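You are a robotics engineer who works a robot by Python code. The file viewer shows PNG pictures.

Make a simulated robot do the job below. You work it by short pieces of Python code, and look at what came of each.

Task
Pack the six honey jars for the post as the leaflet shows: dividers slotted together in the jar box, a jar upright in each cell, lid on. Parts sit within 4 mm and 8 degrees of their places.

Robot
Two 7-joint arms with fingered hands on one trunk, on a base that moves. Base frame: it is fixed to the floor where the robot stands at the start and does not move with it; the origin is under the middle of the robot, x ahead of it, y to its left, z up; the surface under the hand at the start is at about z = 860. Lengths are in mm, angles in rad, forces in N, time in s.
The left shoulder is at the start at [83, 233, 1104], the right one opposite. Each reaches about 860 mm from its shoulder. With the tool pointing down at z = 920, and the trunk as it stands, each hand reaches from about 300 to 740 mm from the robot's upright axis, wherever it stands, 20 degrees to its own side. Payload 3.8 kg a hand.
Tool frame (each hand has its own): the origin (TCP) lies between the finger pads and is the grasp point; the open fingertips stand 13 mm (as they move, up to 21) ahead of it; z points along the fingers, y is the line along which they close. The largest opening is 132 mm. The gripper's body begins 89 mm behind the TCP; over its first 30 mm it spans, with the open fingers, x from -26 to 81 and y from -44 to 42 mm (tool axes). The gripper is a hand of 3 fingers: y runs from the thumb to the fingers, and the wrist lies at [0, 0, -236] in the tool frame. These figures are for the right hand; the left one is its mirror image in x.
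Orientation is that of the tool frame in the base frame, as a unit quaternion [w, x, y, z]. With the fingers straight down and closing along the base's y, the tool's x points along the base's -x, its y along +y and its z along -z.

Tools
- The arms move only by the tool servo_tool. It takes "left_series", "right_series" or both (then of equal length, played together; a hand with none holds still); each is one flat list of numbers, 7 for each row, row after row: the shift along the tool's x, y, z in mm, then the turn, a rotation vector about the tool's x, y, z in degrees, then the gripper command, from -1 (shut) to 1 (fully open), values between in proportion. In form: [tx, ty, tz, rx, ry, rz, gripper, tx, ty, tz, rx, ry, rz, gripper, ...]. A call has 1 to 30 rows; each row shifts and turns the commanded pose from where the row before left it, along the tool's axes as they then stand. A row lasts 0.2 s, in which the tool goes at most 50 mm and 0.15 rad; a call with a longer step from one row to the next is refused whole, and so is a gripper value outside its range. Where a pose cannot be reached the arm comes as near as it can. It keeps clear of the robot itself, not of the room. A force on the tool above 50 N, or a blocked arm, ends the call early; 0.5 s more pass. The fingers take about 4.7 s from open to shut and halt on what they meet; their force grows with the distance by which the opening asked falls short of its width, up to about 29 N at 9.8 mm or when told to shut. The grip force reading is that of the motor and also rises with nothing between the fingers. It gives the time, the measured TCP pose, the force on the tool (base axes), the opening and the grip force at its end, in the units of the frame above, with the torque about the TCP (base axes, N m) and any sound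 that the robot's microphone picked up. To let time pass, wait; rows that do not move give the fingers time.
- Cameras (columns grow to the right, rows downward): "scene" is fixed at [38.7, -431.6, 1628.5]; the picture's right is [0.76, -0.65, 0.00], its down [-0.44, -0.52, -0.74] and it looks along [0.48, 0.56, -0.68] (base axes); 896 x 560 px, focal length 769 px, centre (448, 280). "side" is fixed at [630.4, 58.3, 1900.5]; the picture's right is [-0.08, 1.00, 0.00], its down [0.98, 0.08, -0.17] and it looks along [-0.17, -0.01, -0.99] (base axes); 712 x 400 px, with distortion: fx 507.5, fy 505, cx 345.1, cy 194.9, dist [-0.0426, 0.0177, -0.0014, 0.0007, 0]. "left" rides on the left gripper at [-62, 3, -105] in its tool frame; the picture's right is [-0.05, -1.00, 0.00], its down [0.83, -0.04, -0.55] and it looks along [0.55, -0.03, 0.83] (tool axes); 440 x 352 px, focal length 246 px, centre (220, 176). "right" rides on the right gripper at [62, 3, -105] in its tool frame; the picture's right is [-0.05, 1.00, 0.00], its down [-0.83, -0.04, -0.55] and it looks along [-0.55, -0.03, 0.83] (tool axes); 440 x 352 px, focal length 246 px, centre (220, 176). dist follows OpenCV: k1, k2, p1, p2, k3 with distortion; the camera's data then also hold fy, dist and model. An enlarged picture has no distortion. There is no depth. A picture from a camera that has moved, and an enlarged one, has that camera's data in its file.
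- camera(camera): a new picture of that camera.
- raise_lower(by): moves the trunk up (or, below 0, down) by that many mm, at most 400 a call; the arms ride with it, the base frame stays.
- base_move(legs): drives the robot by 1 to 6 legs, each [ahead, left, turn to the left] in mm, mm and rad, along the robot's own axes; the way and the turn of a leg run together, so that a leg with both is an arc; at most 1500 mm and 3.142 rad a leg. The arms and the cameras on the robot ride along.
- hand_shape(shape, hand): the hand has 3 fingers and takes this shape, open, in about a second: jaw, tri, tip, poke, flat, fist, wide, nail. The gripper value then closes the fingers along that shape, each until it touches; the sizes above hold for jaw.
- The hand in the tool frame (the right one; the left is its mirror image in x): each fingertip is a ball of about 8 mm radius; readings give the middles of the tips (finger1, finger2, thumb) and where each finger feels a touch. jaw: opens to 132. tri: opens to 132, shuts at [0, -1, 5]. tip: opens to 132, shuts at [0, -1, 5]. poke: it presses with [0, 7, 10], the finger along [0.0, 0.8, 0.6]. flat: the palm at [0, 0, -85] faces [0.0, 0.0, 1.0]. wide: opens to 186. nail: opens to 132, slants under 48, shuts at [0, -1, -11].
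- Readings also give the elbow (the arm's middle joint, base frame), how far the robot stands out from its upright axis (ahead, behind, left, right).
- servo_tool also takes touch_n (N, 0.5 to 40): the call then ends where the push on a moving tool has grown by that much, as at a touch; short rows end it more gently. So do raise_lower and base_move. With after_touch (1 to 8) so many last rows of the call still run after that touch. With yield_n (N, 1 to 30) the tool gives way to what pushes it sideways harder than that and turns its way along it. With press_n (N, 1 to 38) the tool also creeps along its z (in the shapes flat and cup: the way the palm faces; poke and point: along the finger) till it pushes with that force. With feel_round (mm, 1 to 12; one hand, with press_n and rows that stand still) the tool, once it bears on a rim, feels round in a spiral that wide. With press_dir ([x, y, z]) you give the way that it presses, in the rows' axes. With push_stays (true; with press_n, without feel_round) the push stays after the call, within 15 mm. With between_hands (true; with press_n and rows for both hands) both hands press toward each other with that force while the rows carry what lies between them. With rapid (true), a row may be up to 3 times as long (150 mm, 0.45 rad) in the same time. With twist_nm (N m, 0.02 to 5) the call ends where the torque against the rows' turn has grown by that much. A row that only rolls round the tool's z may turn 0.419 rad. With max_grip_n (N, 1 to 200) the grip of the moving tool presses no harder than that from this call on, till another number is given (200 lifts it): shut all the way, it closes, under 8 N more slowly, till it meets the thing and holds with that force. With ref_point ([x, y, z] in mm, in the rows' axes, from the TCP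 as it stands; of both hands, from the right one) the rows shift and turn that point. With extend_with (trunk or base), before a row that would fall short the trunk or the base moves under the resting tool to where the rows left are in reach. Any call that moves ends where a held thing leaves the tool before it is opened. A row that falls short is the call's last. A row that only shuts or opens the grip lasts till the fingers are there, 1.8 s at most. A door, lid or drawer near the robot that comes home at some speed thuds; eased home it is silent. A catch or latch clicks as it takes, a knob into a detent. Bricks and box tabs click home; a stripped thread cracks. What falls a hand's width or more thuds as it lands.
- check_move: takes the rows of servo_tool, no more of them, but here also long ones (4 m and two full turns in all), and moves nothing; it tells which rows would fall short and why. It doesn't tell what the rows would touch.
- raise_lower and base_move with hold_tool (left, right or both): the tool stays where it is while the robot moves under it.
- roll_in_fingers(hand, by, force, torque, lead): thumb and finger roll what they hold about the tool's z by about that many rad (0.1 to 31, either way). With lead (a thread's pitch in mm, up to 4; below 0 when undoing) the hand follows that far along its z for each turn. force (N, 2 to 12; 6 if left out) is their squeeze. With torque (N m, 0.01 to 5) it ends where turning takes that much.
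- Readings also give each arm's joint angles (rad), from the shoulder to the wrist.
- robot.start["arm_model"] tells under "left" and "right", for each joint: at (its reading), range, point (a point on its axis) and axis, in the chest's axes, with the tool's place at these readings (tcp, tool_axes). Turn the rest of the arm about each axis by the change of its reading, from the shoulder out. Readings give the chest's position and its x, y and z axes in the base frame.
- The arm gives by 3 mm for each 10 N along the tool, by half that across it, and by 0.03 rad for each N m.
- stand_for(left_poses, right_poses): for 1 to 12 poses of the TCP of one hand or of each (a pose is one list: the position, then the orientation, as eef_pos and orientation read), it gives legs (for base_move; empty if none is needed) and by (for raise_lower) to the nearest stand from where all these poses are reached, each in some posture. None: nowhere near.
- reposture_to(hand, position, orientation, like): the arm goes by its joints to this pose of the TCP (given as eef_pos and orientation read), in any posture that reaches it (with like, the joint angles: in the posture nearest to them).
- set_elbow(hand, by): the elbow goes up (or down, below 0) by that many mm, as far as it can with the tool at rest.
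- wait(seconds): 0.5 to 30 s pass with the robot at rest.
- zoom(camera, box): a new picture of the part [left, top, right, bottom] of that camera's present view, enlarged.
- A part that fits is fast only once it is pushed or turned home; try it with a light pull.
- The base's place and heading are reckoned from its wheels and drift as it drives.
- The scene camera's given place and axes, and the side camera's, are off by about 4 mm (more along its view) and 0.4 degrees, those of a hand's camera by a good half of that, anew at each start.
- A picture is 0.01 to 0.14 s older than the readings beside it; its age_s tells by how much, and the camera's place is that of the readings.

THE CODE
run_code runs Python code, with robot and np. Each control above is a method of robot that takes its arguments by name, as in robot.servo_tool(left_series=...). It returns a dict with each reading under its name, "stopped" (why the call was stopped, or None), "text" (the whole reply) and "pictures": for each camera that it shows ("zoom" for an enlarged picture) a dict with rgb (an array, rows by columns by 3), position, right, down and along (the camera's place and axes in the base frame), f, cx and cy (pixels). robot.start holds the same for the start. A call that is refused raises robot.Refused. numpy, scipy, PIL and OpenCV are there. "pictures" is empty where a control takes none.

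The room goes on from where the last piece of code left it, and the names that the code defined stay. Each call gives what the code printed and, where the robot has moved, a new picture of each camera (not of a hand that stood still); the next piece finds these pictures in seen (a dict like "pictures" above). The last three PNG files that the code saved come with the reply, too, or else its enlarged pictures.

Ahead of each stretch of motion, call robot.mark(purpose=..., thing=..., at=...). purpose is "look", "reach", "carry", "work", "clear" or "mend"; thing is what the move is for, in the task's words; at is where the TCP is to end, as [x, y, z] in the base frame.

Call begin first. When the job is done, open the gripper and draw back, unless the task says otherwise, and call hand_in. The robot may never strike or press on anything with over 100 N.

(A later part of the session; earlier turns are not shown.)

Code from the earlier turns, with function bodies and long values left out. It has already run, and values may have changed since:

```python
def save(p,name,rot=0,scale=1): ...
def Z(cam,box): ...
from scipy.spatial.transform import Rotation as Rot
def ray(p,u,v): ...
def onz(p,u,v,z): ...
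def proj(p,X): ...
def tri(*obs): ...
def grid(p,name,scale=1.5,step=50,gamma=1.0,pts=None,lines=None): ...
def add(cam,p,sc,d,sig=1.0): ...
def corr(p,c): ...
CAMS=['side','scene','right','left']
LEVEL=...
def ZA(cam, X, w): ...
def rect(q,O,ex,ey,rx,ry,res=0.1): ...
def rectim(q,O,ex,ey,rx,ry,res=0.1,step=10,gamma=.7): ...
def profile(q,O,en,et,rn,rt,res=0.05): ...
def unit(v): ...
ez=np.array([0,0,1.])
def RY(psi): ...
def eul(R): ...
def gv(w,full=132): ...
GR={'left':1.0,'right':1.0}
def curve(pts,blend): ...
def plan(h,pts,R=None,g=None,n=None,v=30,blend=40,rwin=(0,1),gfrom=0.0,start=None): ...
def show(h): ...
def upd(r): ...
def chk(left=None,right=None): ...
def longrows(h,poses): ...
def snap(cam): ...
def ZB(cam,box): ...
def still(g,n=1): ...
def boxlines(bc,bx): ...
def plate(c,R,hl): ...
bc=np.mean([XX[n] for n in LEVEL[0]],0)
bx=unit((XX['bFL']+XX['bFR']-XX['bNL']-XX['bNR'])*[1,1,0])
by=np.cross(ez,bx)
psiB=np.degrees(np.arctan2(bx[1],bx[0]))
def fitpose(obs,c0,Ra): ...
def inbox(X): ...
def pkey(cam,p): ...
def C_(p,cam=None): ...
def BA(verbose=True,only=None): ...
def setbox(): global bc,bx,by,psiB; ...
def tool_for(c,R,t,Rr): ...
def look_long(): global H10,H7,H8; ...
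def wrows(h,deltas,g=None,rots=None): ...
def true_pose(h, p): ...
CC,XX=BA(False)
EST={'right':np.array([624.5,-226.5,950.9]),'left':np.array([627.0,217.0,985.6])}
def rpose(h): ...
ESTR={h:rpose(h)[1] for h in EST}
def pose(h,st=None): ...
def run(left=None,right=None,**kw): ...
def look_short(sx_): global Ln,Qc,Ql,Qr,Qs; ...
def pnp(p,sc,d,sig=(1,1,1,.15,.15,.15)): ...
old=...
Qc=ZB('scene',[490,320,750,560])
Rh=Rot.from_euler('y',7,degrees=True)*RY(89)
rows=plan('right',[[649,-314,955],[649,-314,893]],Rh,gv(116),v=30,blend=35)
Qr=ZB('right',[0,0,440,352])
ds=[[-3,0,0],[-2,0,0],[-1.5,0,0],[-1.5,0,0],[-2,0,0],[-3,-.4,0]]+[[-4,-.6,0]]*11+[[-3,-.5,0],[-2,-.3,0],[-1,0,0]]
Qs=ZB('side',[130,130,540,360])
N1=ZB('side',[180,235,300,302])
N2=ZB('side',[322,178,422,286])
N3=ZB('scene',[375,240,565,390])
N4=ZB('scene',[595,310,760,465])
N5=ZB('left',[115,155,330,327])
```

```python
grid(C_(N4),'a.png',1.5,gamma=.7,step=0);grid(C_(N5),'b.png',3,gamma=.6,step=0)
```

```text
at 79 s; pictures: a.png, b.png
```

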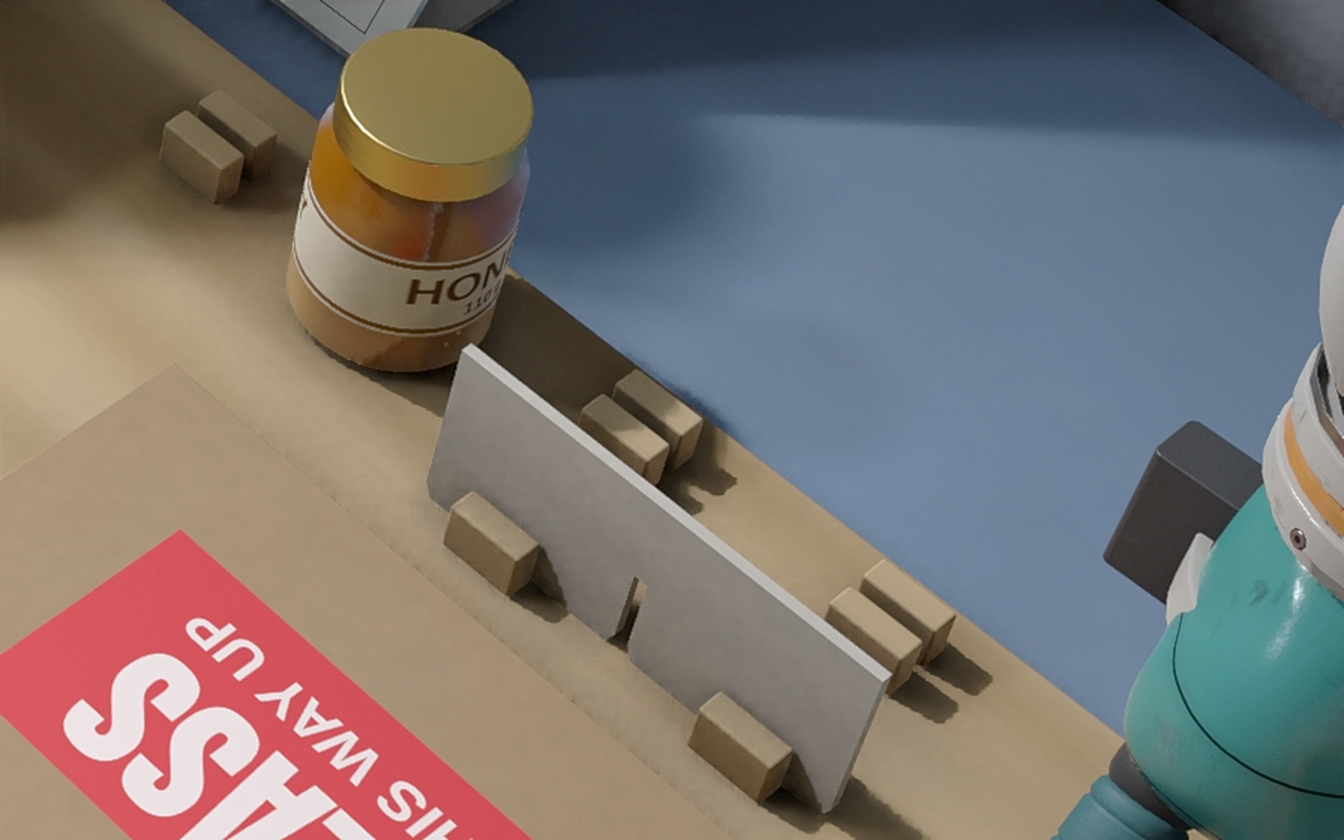

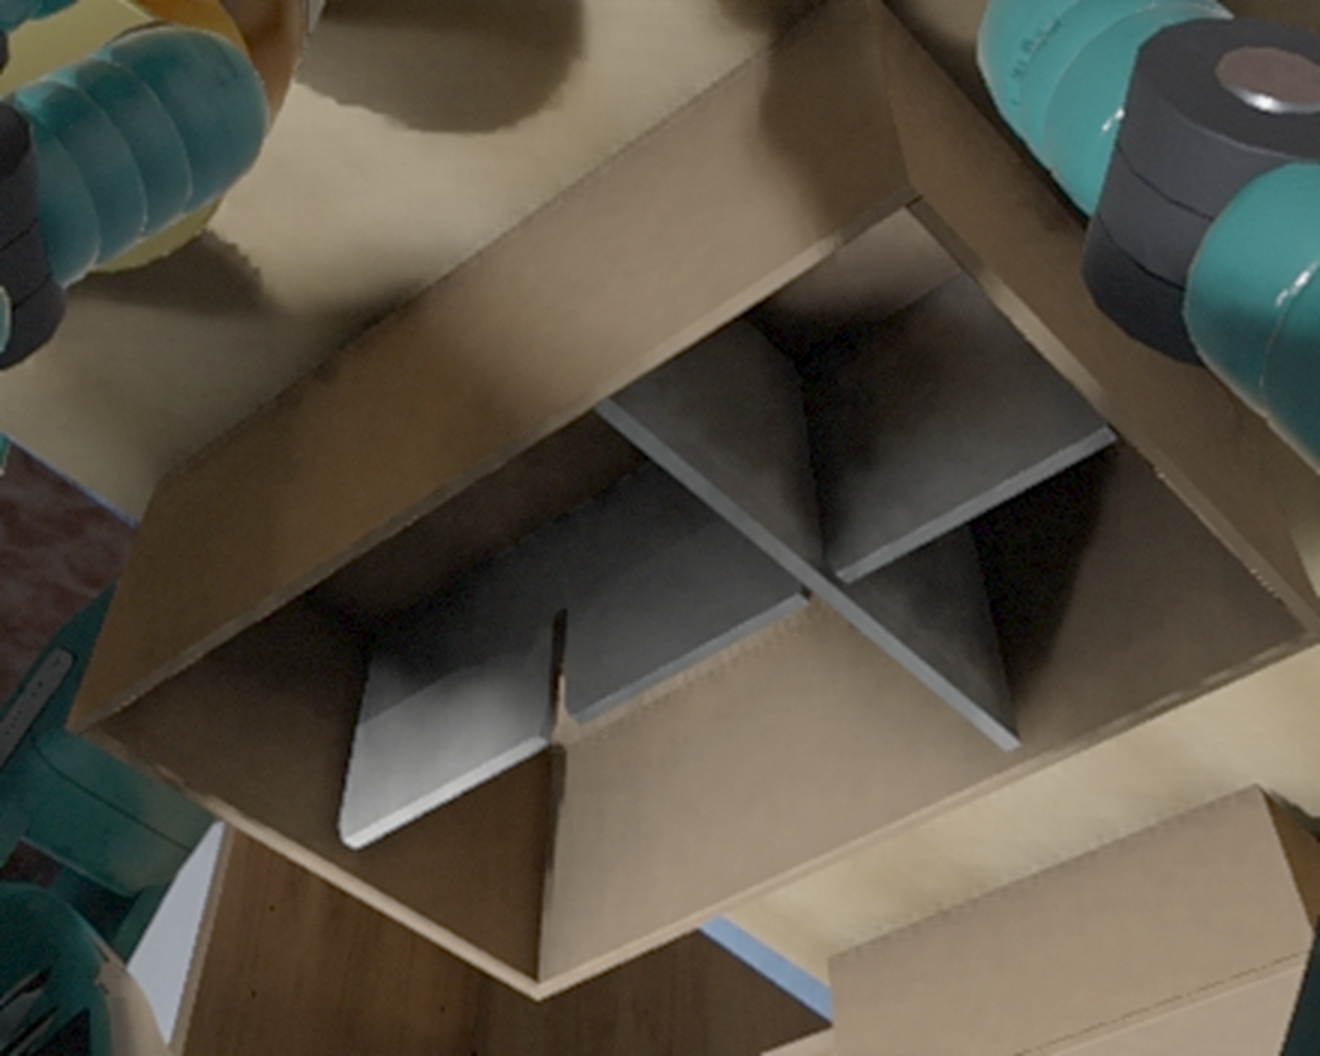

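```python
XOLD=dict(XX)
n1,n2,n3,n4,n5=[C_(q) for q in (N1,N2,N3,N4,N5)]
def T3(*o):
    X,e=tri(*[(q,u/s,v/s) for q,s,(u,v) in o]);return X,e
D=dict(AR=[(n1,1.8,(122,197)),(n4,1.5,(886,679))],AL=[(n1,1.8,(735,271)),(n4,1.5,(467,348))],j6=[(n1,1.8,(927,490)),(n4,1.5,(437,96))],
bNR=[(n2,1.8,(441,31)),(n3,1.5,(531,661)),(n5,3,(538,1001))],bNL=[(n2,1.8,(846,73)),(n3,1.5,(202,359)),(n5,3,(67,730))],bFL=[(n2,1.8,(792,683)),(n3,1.5,(781,41)),(n5,3,(911,186))],bFR=[(n2,1.8,(375,637)),(n3,1.5,(1119,296))],
mN=[(n2,1.8,(640,71)),(n5,3,(351,843))],m4=[(n2,1.8,(623,243)),(n3,1.5,(558,403)),(n5,3,(545,738))],m3=[(n2,1.8,(621,265)),(n3,1.5,(586,386)),(n5,3,(576,721))],m2=[(n2,1.8,(604,442)),(n3,1.5,(749,291)),(n5,3,(805,597))],m1=[(n2,1.8,(601,467)),(n3,1.5,(775,277)),(n5,3,(840,577))],mF=[(n2,1.8,(584,643)),(n3,1.5,(929,186))],
j1=[(n2,1.8,(1100,190)),(n3,1.5,(115,97))],dFL=[(n1,1.8,(999,34)),(n4,1.5,(176,364))])
for k,o in D.items():
    XX[k],e=T3(*o);print(k,XX[k],e)
setbox()
with np.printoptions(precision=2): print(bc,psiB,inbox([XX[n] for n in LEVEL[0]+LEVEL[-1]]))
sA=(XX['AL']+XX['AR'])/2;sxA=unit((XX['AL']-XX['AR'])*[1,1,0]);psiA=np.degrees(np.arctan2(sxA[1],sxA[0]))
gA=sA-sxA*29.3;gA[2]=910;print(gA,psiA)
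EST['right']=np.array([585.9,-322.0,883.7]);ESTR['right']=Rot.from_euler('y',6.75,degrees=True)*RY(88.9)
robot.mark(purpose='clear',thing='board under the parts',at=[598.0,-322.0,900.0])
r=run(right=wrows('right',[[4,0,0],[6,0,1],[3,0,5],[0,0,12]]))
```

```text
AR [ 596.6 -245.9  918.5] [0.27, 0.27]
AL [ 601.3 -132.4  918.2] [0.01, 0.01]
j6 [637.7 -89.7 940.4] [0.03, 0.03]
bNR [435.3  34.9 926.4] [0.28, 0.23, 0.24]
bNL [438.3 155.7 926.4] [0.1, 0.17, 0.14]
bFL [618.2 150.9 926.4] [0.13, 0.17, 0.06]
bFR [614.5  30.2 927.5] [0.24, 0.24]
mN [441.9  94.5 921.1] [0.47, 0.47]
m4 [494.1  93.6 922.1] [0.34, 0.31, 0.3]
m3 [501.6  93.4 922.5] [1.08, 0.82, 0.7]
m2 [553.2  92.3 922.1] [0.31, 0.29, 0.25]
m1 [560.7  91.9 922.1] [0.44, 0.44, 0.4]
mF [611.4  90.5 922.7] [0.2, 0.2]
j1 [469.7 230.4 939.8] [0.2, 0.2]
dFL [553.7 -89.8 911.3] [0.15, 0.15]
[526.58  92.92 926.67] -1.5147523534740024 [[-89.67 -60.44  -0.27]
 [-89.91  60.44  -0.29]
 [ 90.01  60.42  -0.25]
 [ 89.57 -60.42   0.81]
 [-84.66  -0.7   -5.57]
 [ 34.14  -0.09  -4.54]
 [ 26.61   0.05  -4.54]
 [-24.94  -0.2   -4.18]
 [-32.44  -0.15  -4.59]
 [ 84.85  -0.16  -3.92]]
[ 597.7 -218.4  910. ] 87.64927984212848
t 79.8 stopped None {}
right [ 598.64 -322.25  901.6 ] ypr [88.88  6.79 -0.07] F [0.5, 1.0, 0.2] T [0.01, -0.02, -0.01] w 113.1 gf 0.0 [[12.9, 66.2, 5.0], [-11.2, 66.0, 5.4], [-0.2, -63.4, 5.0]]
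  meas [ 598.  -322.8  901.4] [88.9  6.8 -0.1]
at 80 s; pictures: scene, right, side
```

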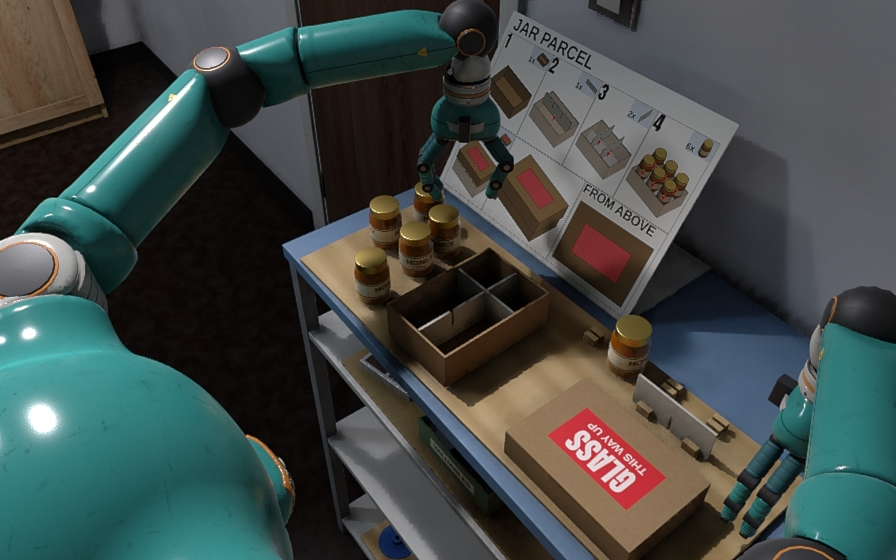

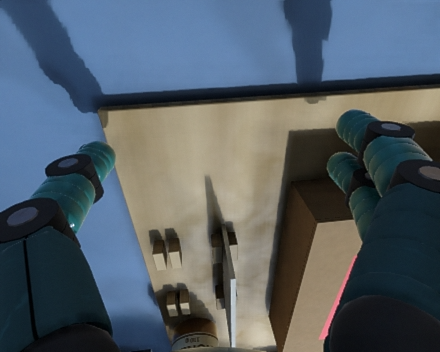

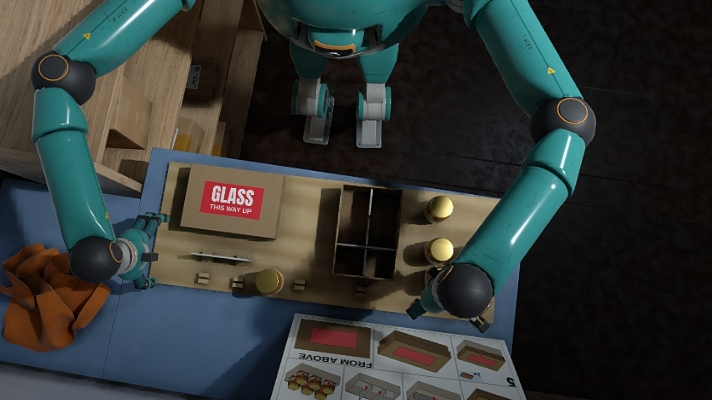

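```python
print([ (n,XOLD[n]) for n in ['bNR','bFL','AL','j1','m1','matNL']])
robot.mark(purpose='reach',thing='short divider',at=[float(v) for v in gA])
pR,RR=pose('right')
r=run(right=plan('right',[[pR[0],pR[1],958],[gA[0],gA[1],958],[gA[0],gA[1],942]],RY(psiA),gv(18),n=18,blend=16,rwin=(0.1,0.8)))
Q1=ZB('right',[60,0,440,304]);grid(C_(Q1),'a.png',3,pts=[XX['AL'],XX['AR']],gamma=.8,step=0)
```

```text
[('bNR', array([423.8,  33.6, 927.2])), ('bFL', array([609.3, 145.3, 927.1])), ('AL', array([ 585.3, -138. ,  918.7])), ('j1', array([463.4, 228.2, 940.6])), ('m1', array([550. ,  88.4, 923.4])), ('matNL', array([429.9, 364.4, 869.4]))]
t 83.8 stopped None {}
right [ 597.44 -218.62  941.97] ypr [87.82  0.06 -0.06] F [-0.2, 0.2, 0.6] T [-0.02, -0.01, -0.03] w 17.6 gf 0.0 [[12.0, 16.6, 5.0], [-11.9, 17.1, 4.6], [0.1, -17.5, 3.6]]
  meas [ 596.8 -219.1  941.9] [87.9  0.1 -0.1]
at 84 s; pictures: scene, right, side, a.png
```

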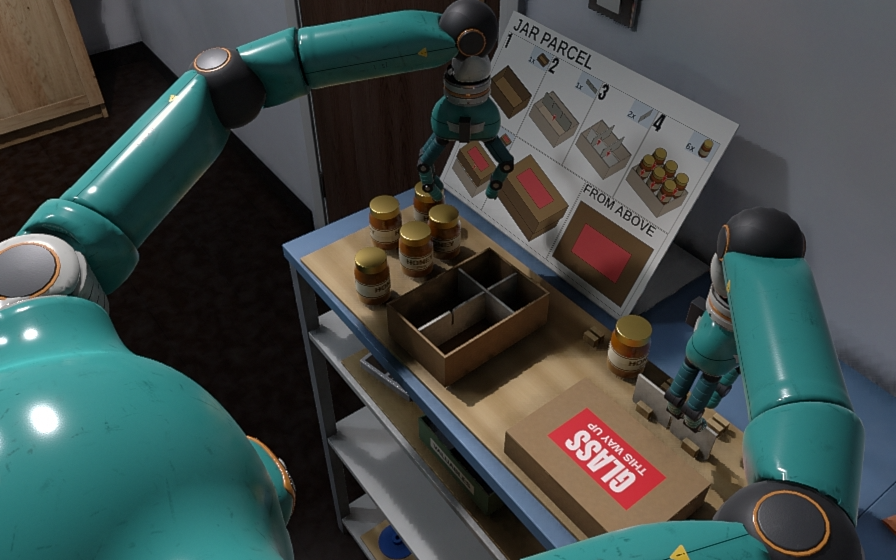

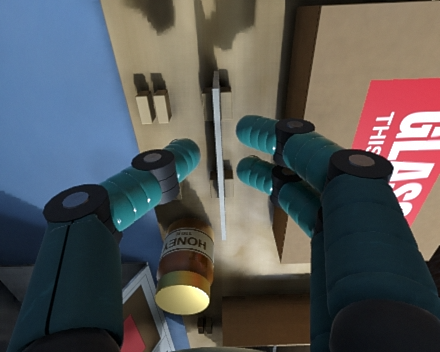

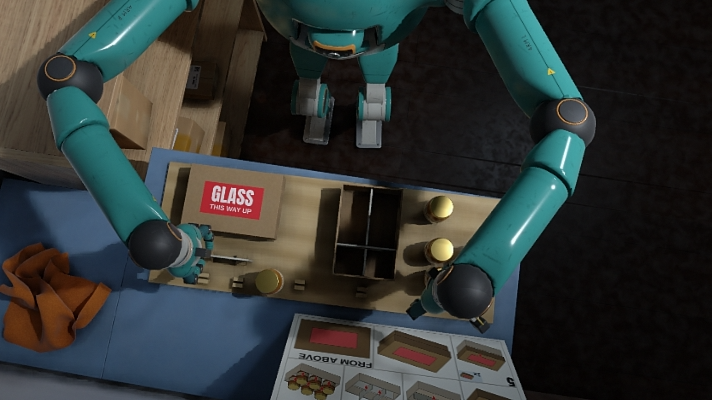

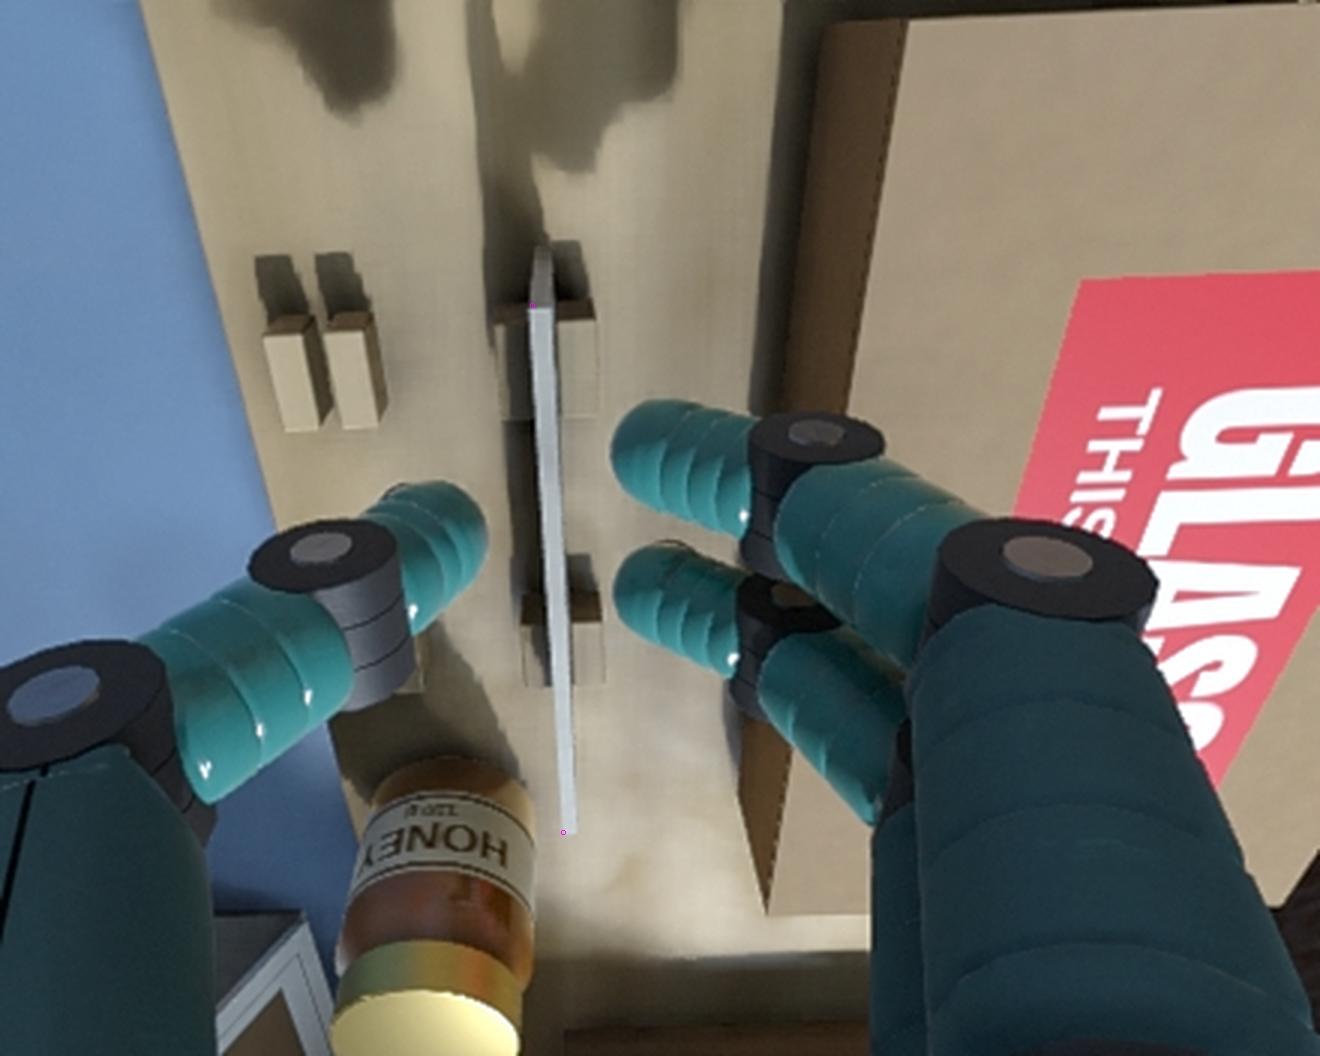

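```python
r=run(right=plan('right',[gA-[0.4,0,0]],RY(psiA),gv(15),n=4))
r=run(right=still(-1),max_grip_n=14)
bc[2]=927.0
if r.get('right_touch') and all(r['right_touch']) and r['right_grip_width']<3:
    pR,RR=pose('right');st=RR.inv().apply(sA-pR);st[1]=0;sR=Rot.from_euler('x',2.5,degrees=True)
    st=np.array([0,0,4])+sR.apply(st-[0,0,4])+[0,0,-1];print(st)
    T,Rt=tool_for(bc+bx*-28.8+by*-0.1+ez*57,RY(psiB+90),st,sR);print(T,eul(Rt))
    robot.mark(purpose='carry',thing='short divider',at=[float(T[0]),float(T[1]),914.0])
    rows=plan('right',[[pR[0],pR[1],1002],[T[0],T[1],1002],T],Rt,-1,v=30,blend=22,rwin=(0.25,0.9))
    r=run(right=rows)
    look_short(-28.8)
```

```text
t 85.1 stopped None {}
right [ 597.14 -218.46  910.02] ypr [87.48  0.12 -0.11] F [0.5, 0.0, -0.7] T [-0.01, -0.01, 0.01] w 14.1 gf 0.1 [[12.2, 14.5, 4.6], [-11.7, 15.3, 5.0], [-0.5, -16.5, 3.2]]
  meas [ 596.7 -218.6  910.1] [87.4  0.2 -0.2]
t 86.2 stopped None {'left_mean force': [0.03, 0.0, -0.07], 'right_mean force': [-0.17, 0.2, -0.1], 'right_touch': [[10.0, 1.3, 4.8], [-12.9, 1.9, 5.5], [-0.1, -0.8, 3.6]]}
right [ 597.01 -218.58  910.07] ypr [87.43  0.15 -0.14] F [-0.5, 0.2, 0.0] T [0.0, 0.03, -0.04] w 0.0 gf 13.6 [[11.3, 7.5, 4.6], [-12.0, 7.1, 5.0], [1.0, -8.4, 4.6]]
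  meas [ 596.7 -218.8  910.2] [87.4  0.2 -0.2]
[-29.5   0.5  -9.4]
[497.1  64.1 974.6] [88.5  2.5  0.1]
t 90.3 stopped None {'right_touch': [[12.0, 2.0, 5.4], [-13.1, 1.6, 5.1], [0.2, -1.1, 3.8]]}
right [496.64  64.27 974.63] ypr [88.86  2.51  0.32] F [-0.5, 0.4, -0.3] T [-0.01, 0.01, -0.01] w 0.0 gf 14.1 [[11.3, 7.5, 4.6], [-12.0, 7.1, 5.0], [1.0, -8.4, 4.6]]
  meas [495.5  64.7 974.6] [89.   2.5  0.4]
pred [-29.49   0.01  57.14] [88.86  0.01  0.27] [[-29.13 -56.41   6.88]
 [-29.5    0.24   7.15]
 [-29.87  56.89   7.41]]
at 90 s; pictures: scene, right, side, a.png, b.png, c.png
```

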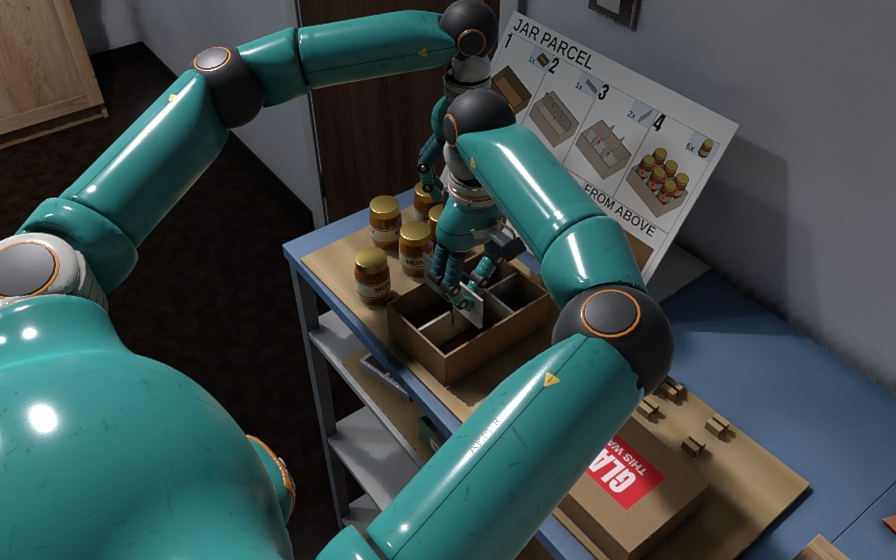

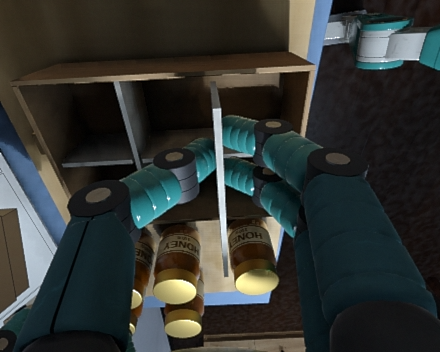

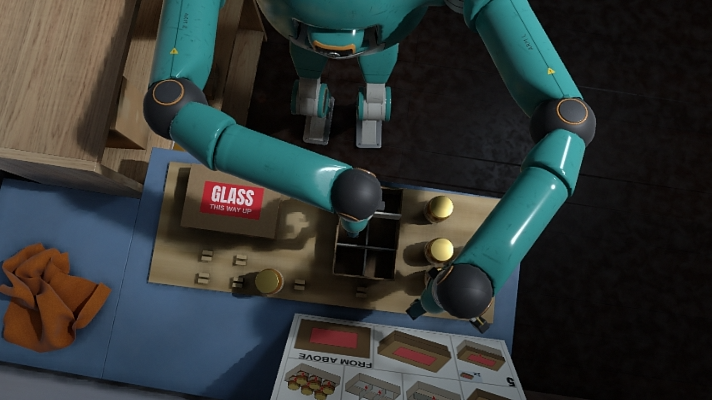

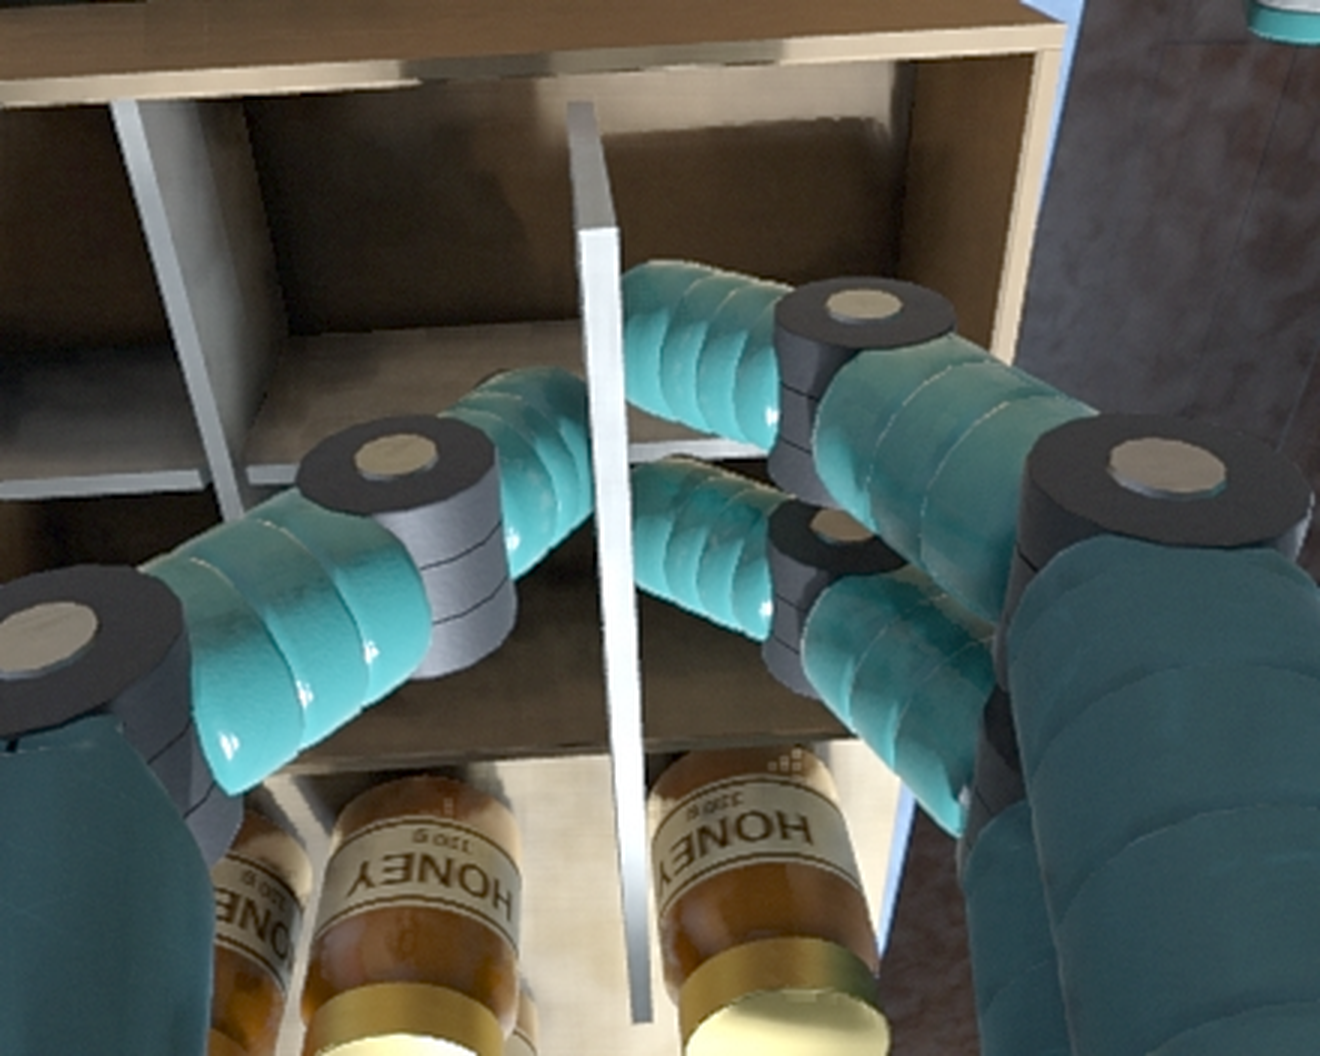

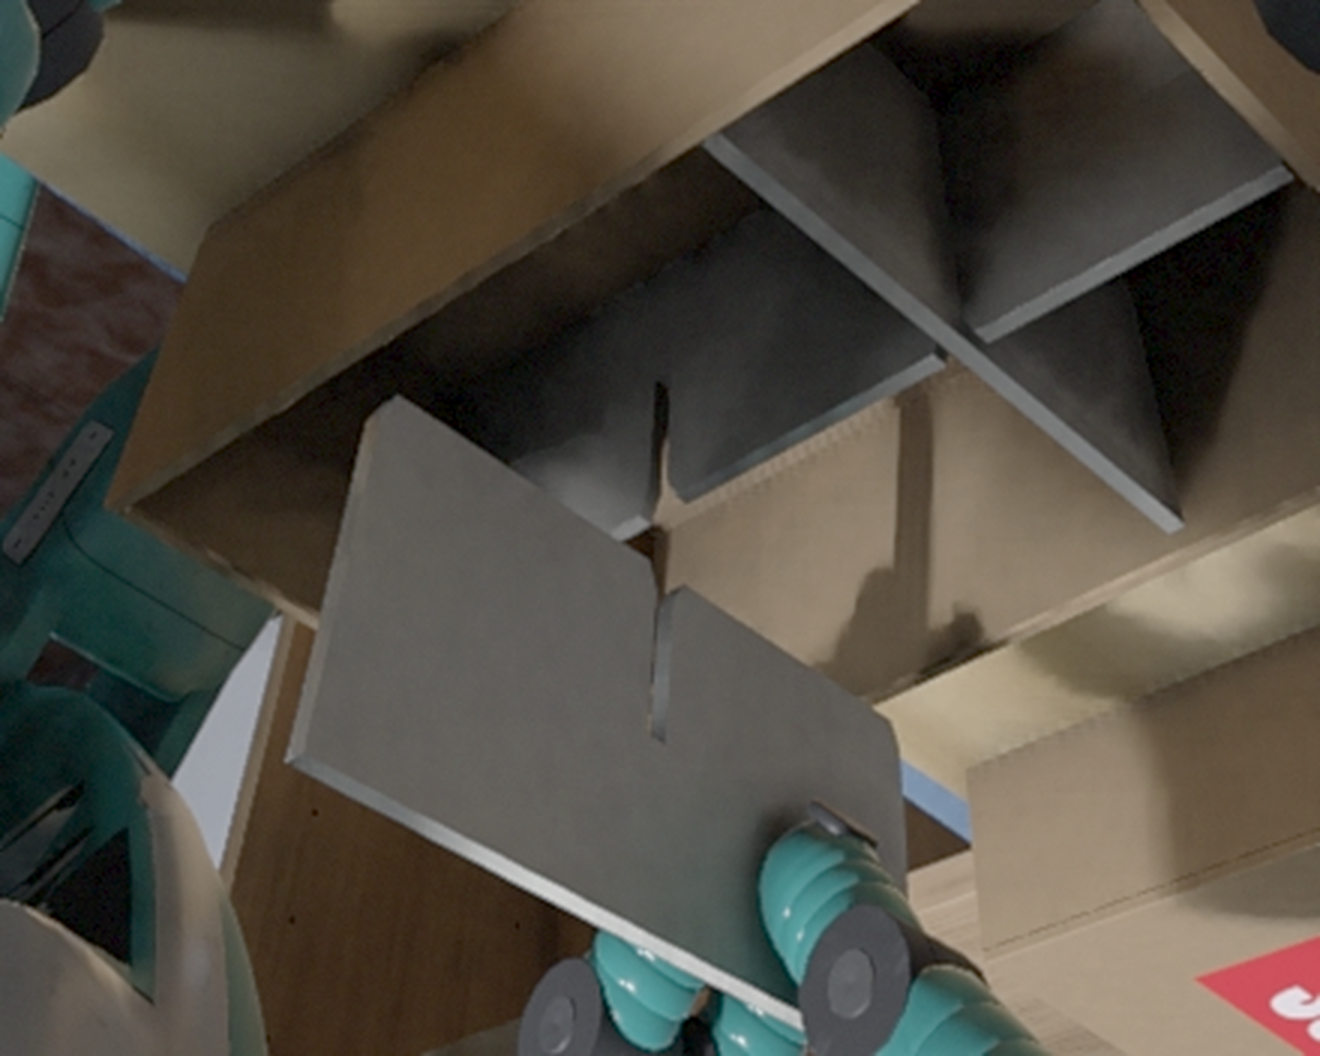

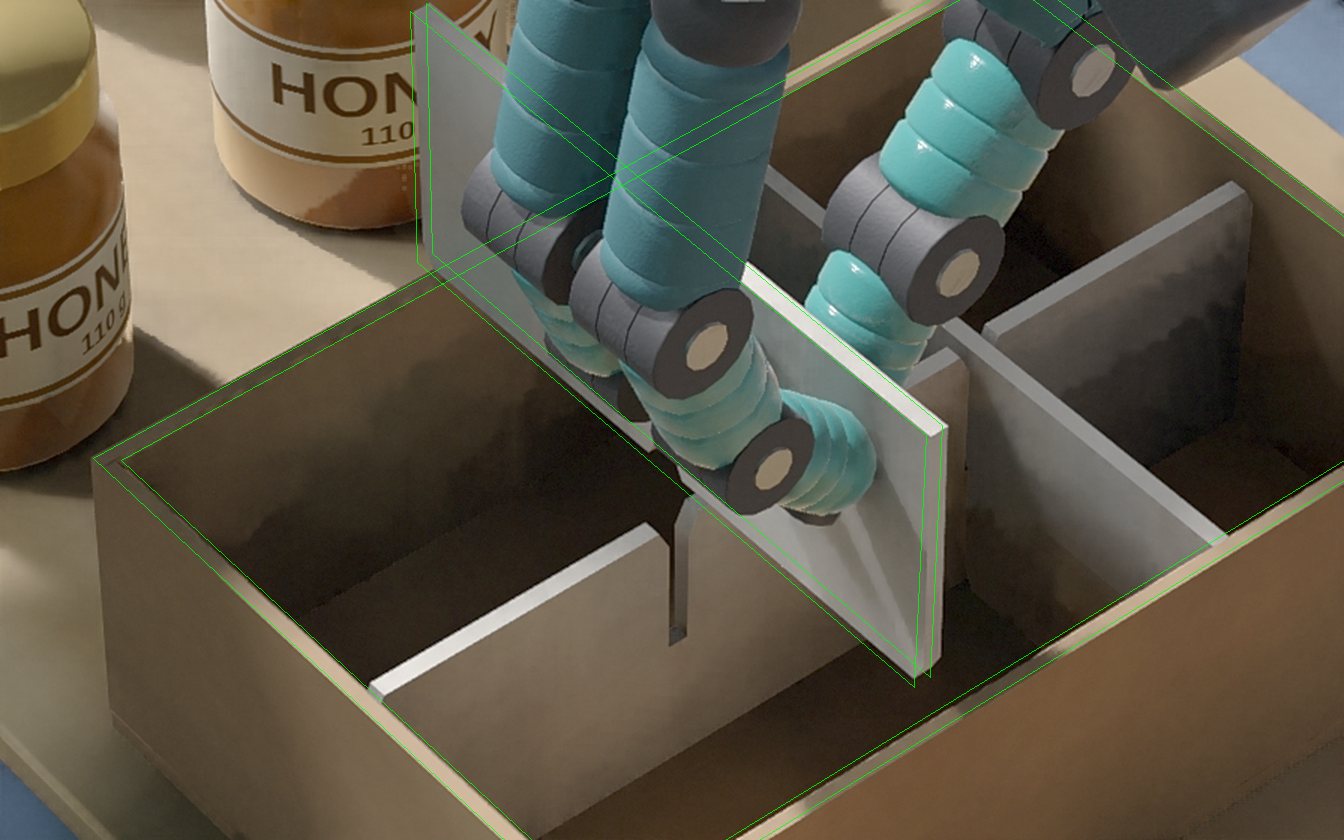

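```python
qr=pnp(Qr,3,[('bNR',(1066,22)),('m1',(203,480)),('m2',(249,477))])
ql=pnp(Ql,3,[('bNL',(103,507)),('m1',(980,336)),('m2',(940,359)),('m3',(682,497)),('m4',(646,520))])
qc=pnp(Qc,1.5,[('bNL',(92,459)),('m4',(652,527)),('m1',(989,329)),('m2',(955,352)),('mF',(1236,185))],sig=(.5,.5,.5,.01,.01,.01))
ob=[(qr,3,(56.65,0,0),(599,229)),(qr,3,(56.65,0,46.5),(580,102)),(qr,3,(-56.65,0,0),(642,1023)),
(ql,3,(-56.65,-1.5,0),(303,753)),(ql,3,(-56.65,1.5,0),(285,762)),(ql,3,(-54.9,-1.5,50),(398,394)),(ql,3,(54.9,-1.5,50),(889,717)),(ql,3,(-3.6,-1.5,50),(648,559)),(ql,3,(3.6,-1.5,50),(683,584)),
(qc,1.5,(56.65,1.5,0),(930,436)),(qc,1.5,(56.65,-1.5,0),(947,426)),(qc,1.5,(54.9,1.5,50),(914,679)),(qc,1.5,(-3.6,1.5,50),(646,454)),(qc,1.5,(-56.65,1.5,0),(413,13))]
pR,RR=pose('right')
cP,RP=fitpose(ob,pR+RR.apply(st),RR*sR)
with np.printoptions(precision=2): print(psiB+90,inbox(cP),eul(RP),inbox(cP+RP.apply([[56.65,0,50],[0,0,50],[-56.65,0,50]])))
```

```text
pnp right [-1.06 -0.62 -0.22  0.05 -0.11  0.09] [ 0.04  0.13 -0.26 -0.16  0.12 -0.02]
pnp left [ 0.35 -0.45  0.21  0.04  0.04  0.  ] [ 0.18 -0.02  0.27 -0.03 -0.02 -0.19 -0.28  0.73 -0.12 -0.3 ]
pnp scene [ 0.03  0.44 -0.16 -0.    0.    0.  ] [-0.31 -0.23 -0.06  0.27  0.38  0.21 -0.23 -0.04  0.27 -0.05]
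res [-0.2 -0.1  0.  -0.1  0.4  0.1  0.1 -0.1  0.2 -0.2 -0.3  0.1  0.3  0.2  0.2  0.2 -0.3 -0.4 -0.1  0.1 -0.2  0.1 -0.3 -0.   0.2 -0.2 -0.  -0.2]
88.48524764652599 [-29.29  -0.41  56.55] [88.92 -0.7   0.42] [[-28.26 -56.68   6.13]
 [-28.69  -0.03   6.56]
 [-29.12  56.62   6.98]]
at 90 s; pictures: none, as the robot has not moved
```

```python
st=RR.inv().apply(cP-pR);sR=RR.inv()*RP
T,Rt=tool_for(bc+bx*-28.9+by*0.0+ez*52,RY(psiB+90),st,sR)
rows=plan('right',[T],Rt,-1,n=2)
dz=[1.5]*6+[3,4,4,4,3,2]+[1.5]*5+[3,4,4,3]
dn=np.array([np.r_[Rt.inv().apply([0,0,-d]),0,0,0,-1] for d in dz])
r=run(right=np.r_[rows,dn],touch_n=3.5)
if not r['stopped']:
    r=run(right=wrows('right',[[0,0,-1]]*9),touch_n=4)
look_short(-28.8)
```

```text
t 95.2 stopped None {'right_touch': [[12.1, 1.9, 4.9], [-11.6, 2.4, 4.9], [0.2, -1.2, 4.7]]}
right [496.53  64.46 919.99] ypr [88.4   3.23 -0.22] F [-0.3, -0.3, 0.8] T [-0.01, 0.0, -0.02] w 0.0 gf 13.8 [[11.3, 7.5, 4.6], [-12.0, 7.1, 5.0], [1.0, -8.4, 4.6]]
  meas [496.1  64.1 920.5] [88.4  3.2 -0.3]
t 97.8 stopped stopped in row 9 (right hand): the force on the tool changed by as much as was asked; the commanded pose now lies on the row's line, as far along as the tool got {'right_touch': [[10.6, 0.9, 4.9], [-11.9, 1.0, 4.6], [-0.6, -2.0, 4.5]]}
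  dead-reckoned [496.5  64.5 911. ] measured [497.9  63.9 913.1]
right [496.94  64.29 913.05] ypr [88.39  3.24 -0.28] F [-0.6, 1.0, 1.7] T [0.01, -0.01, -0.01] w 0.0 gf 14.2 [[11.3, 7.5, 4.6], [-12.0, 7.1, 5.0], [1.0, -8.4, 4.6]]
  meas [497.9  63.9 913.1] [88.4  3.2 -0.3]
pred [-28.64  -0.29  -5.35] [88.45  0.04 -0.2 ] [[-28.71 -57.12 -55.15]
 [-28.67  -0.47 -55.35]
 [-28.63  56.18 -55.55]]
at 98 s; pictures: scene, right, side, a.png, b.png, c.png
```

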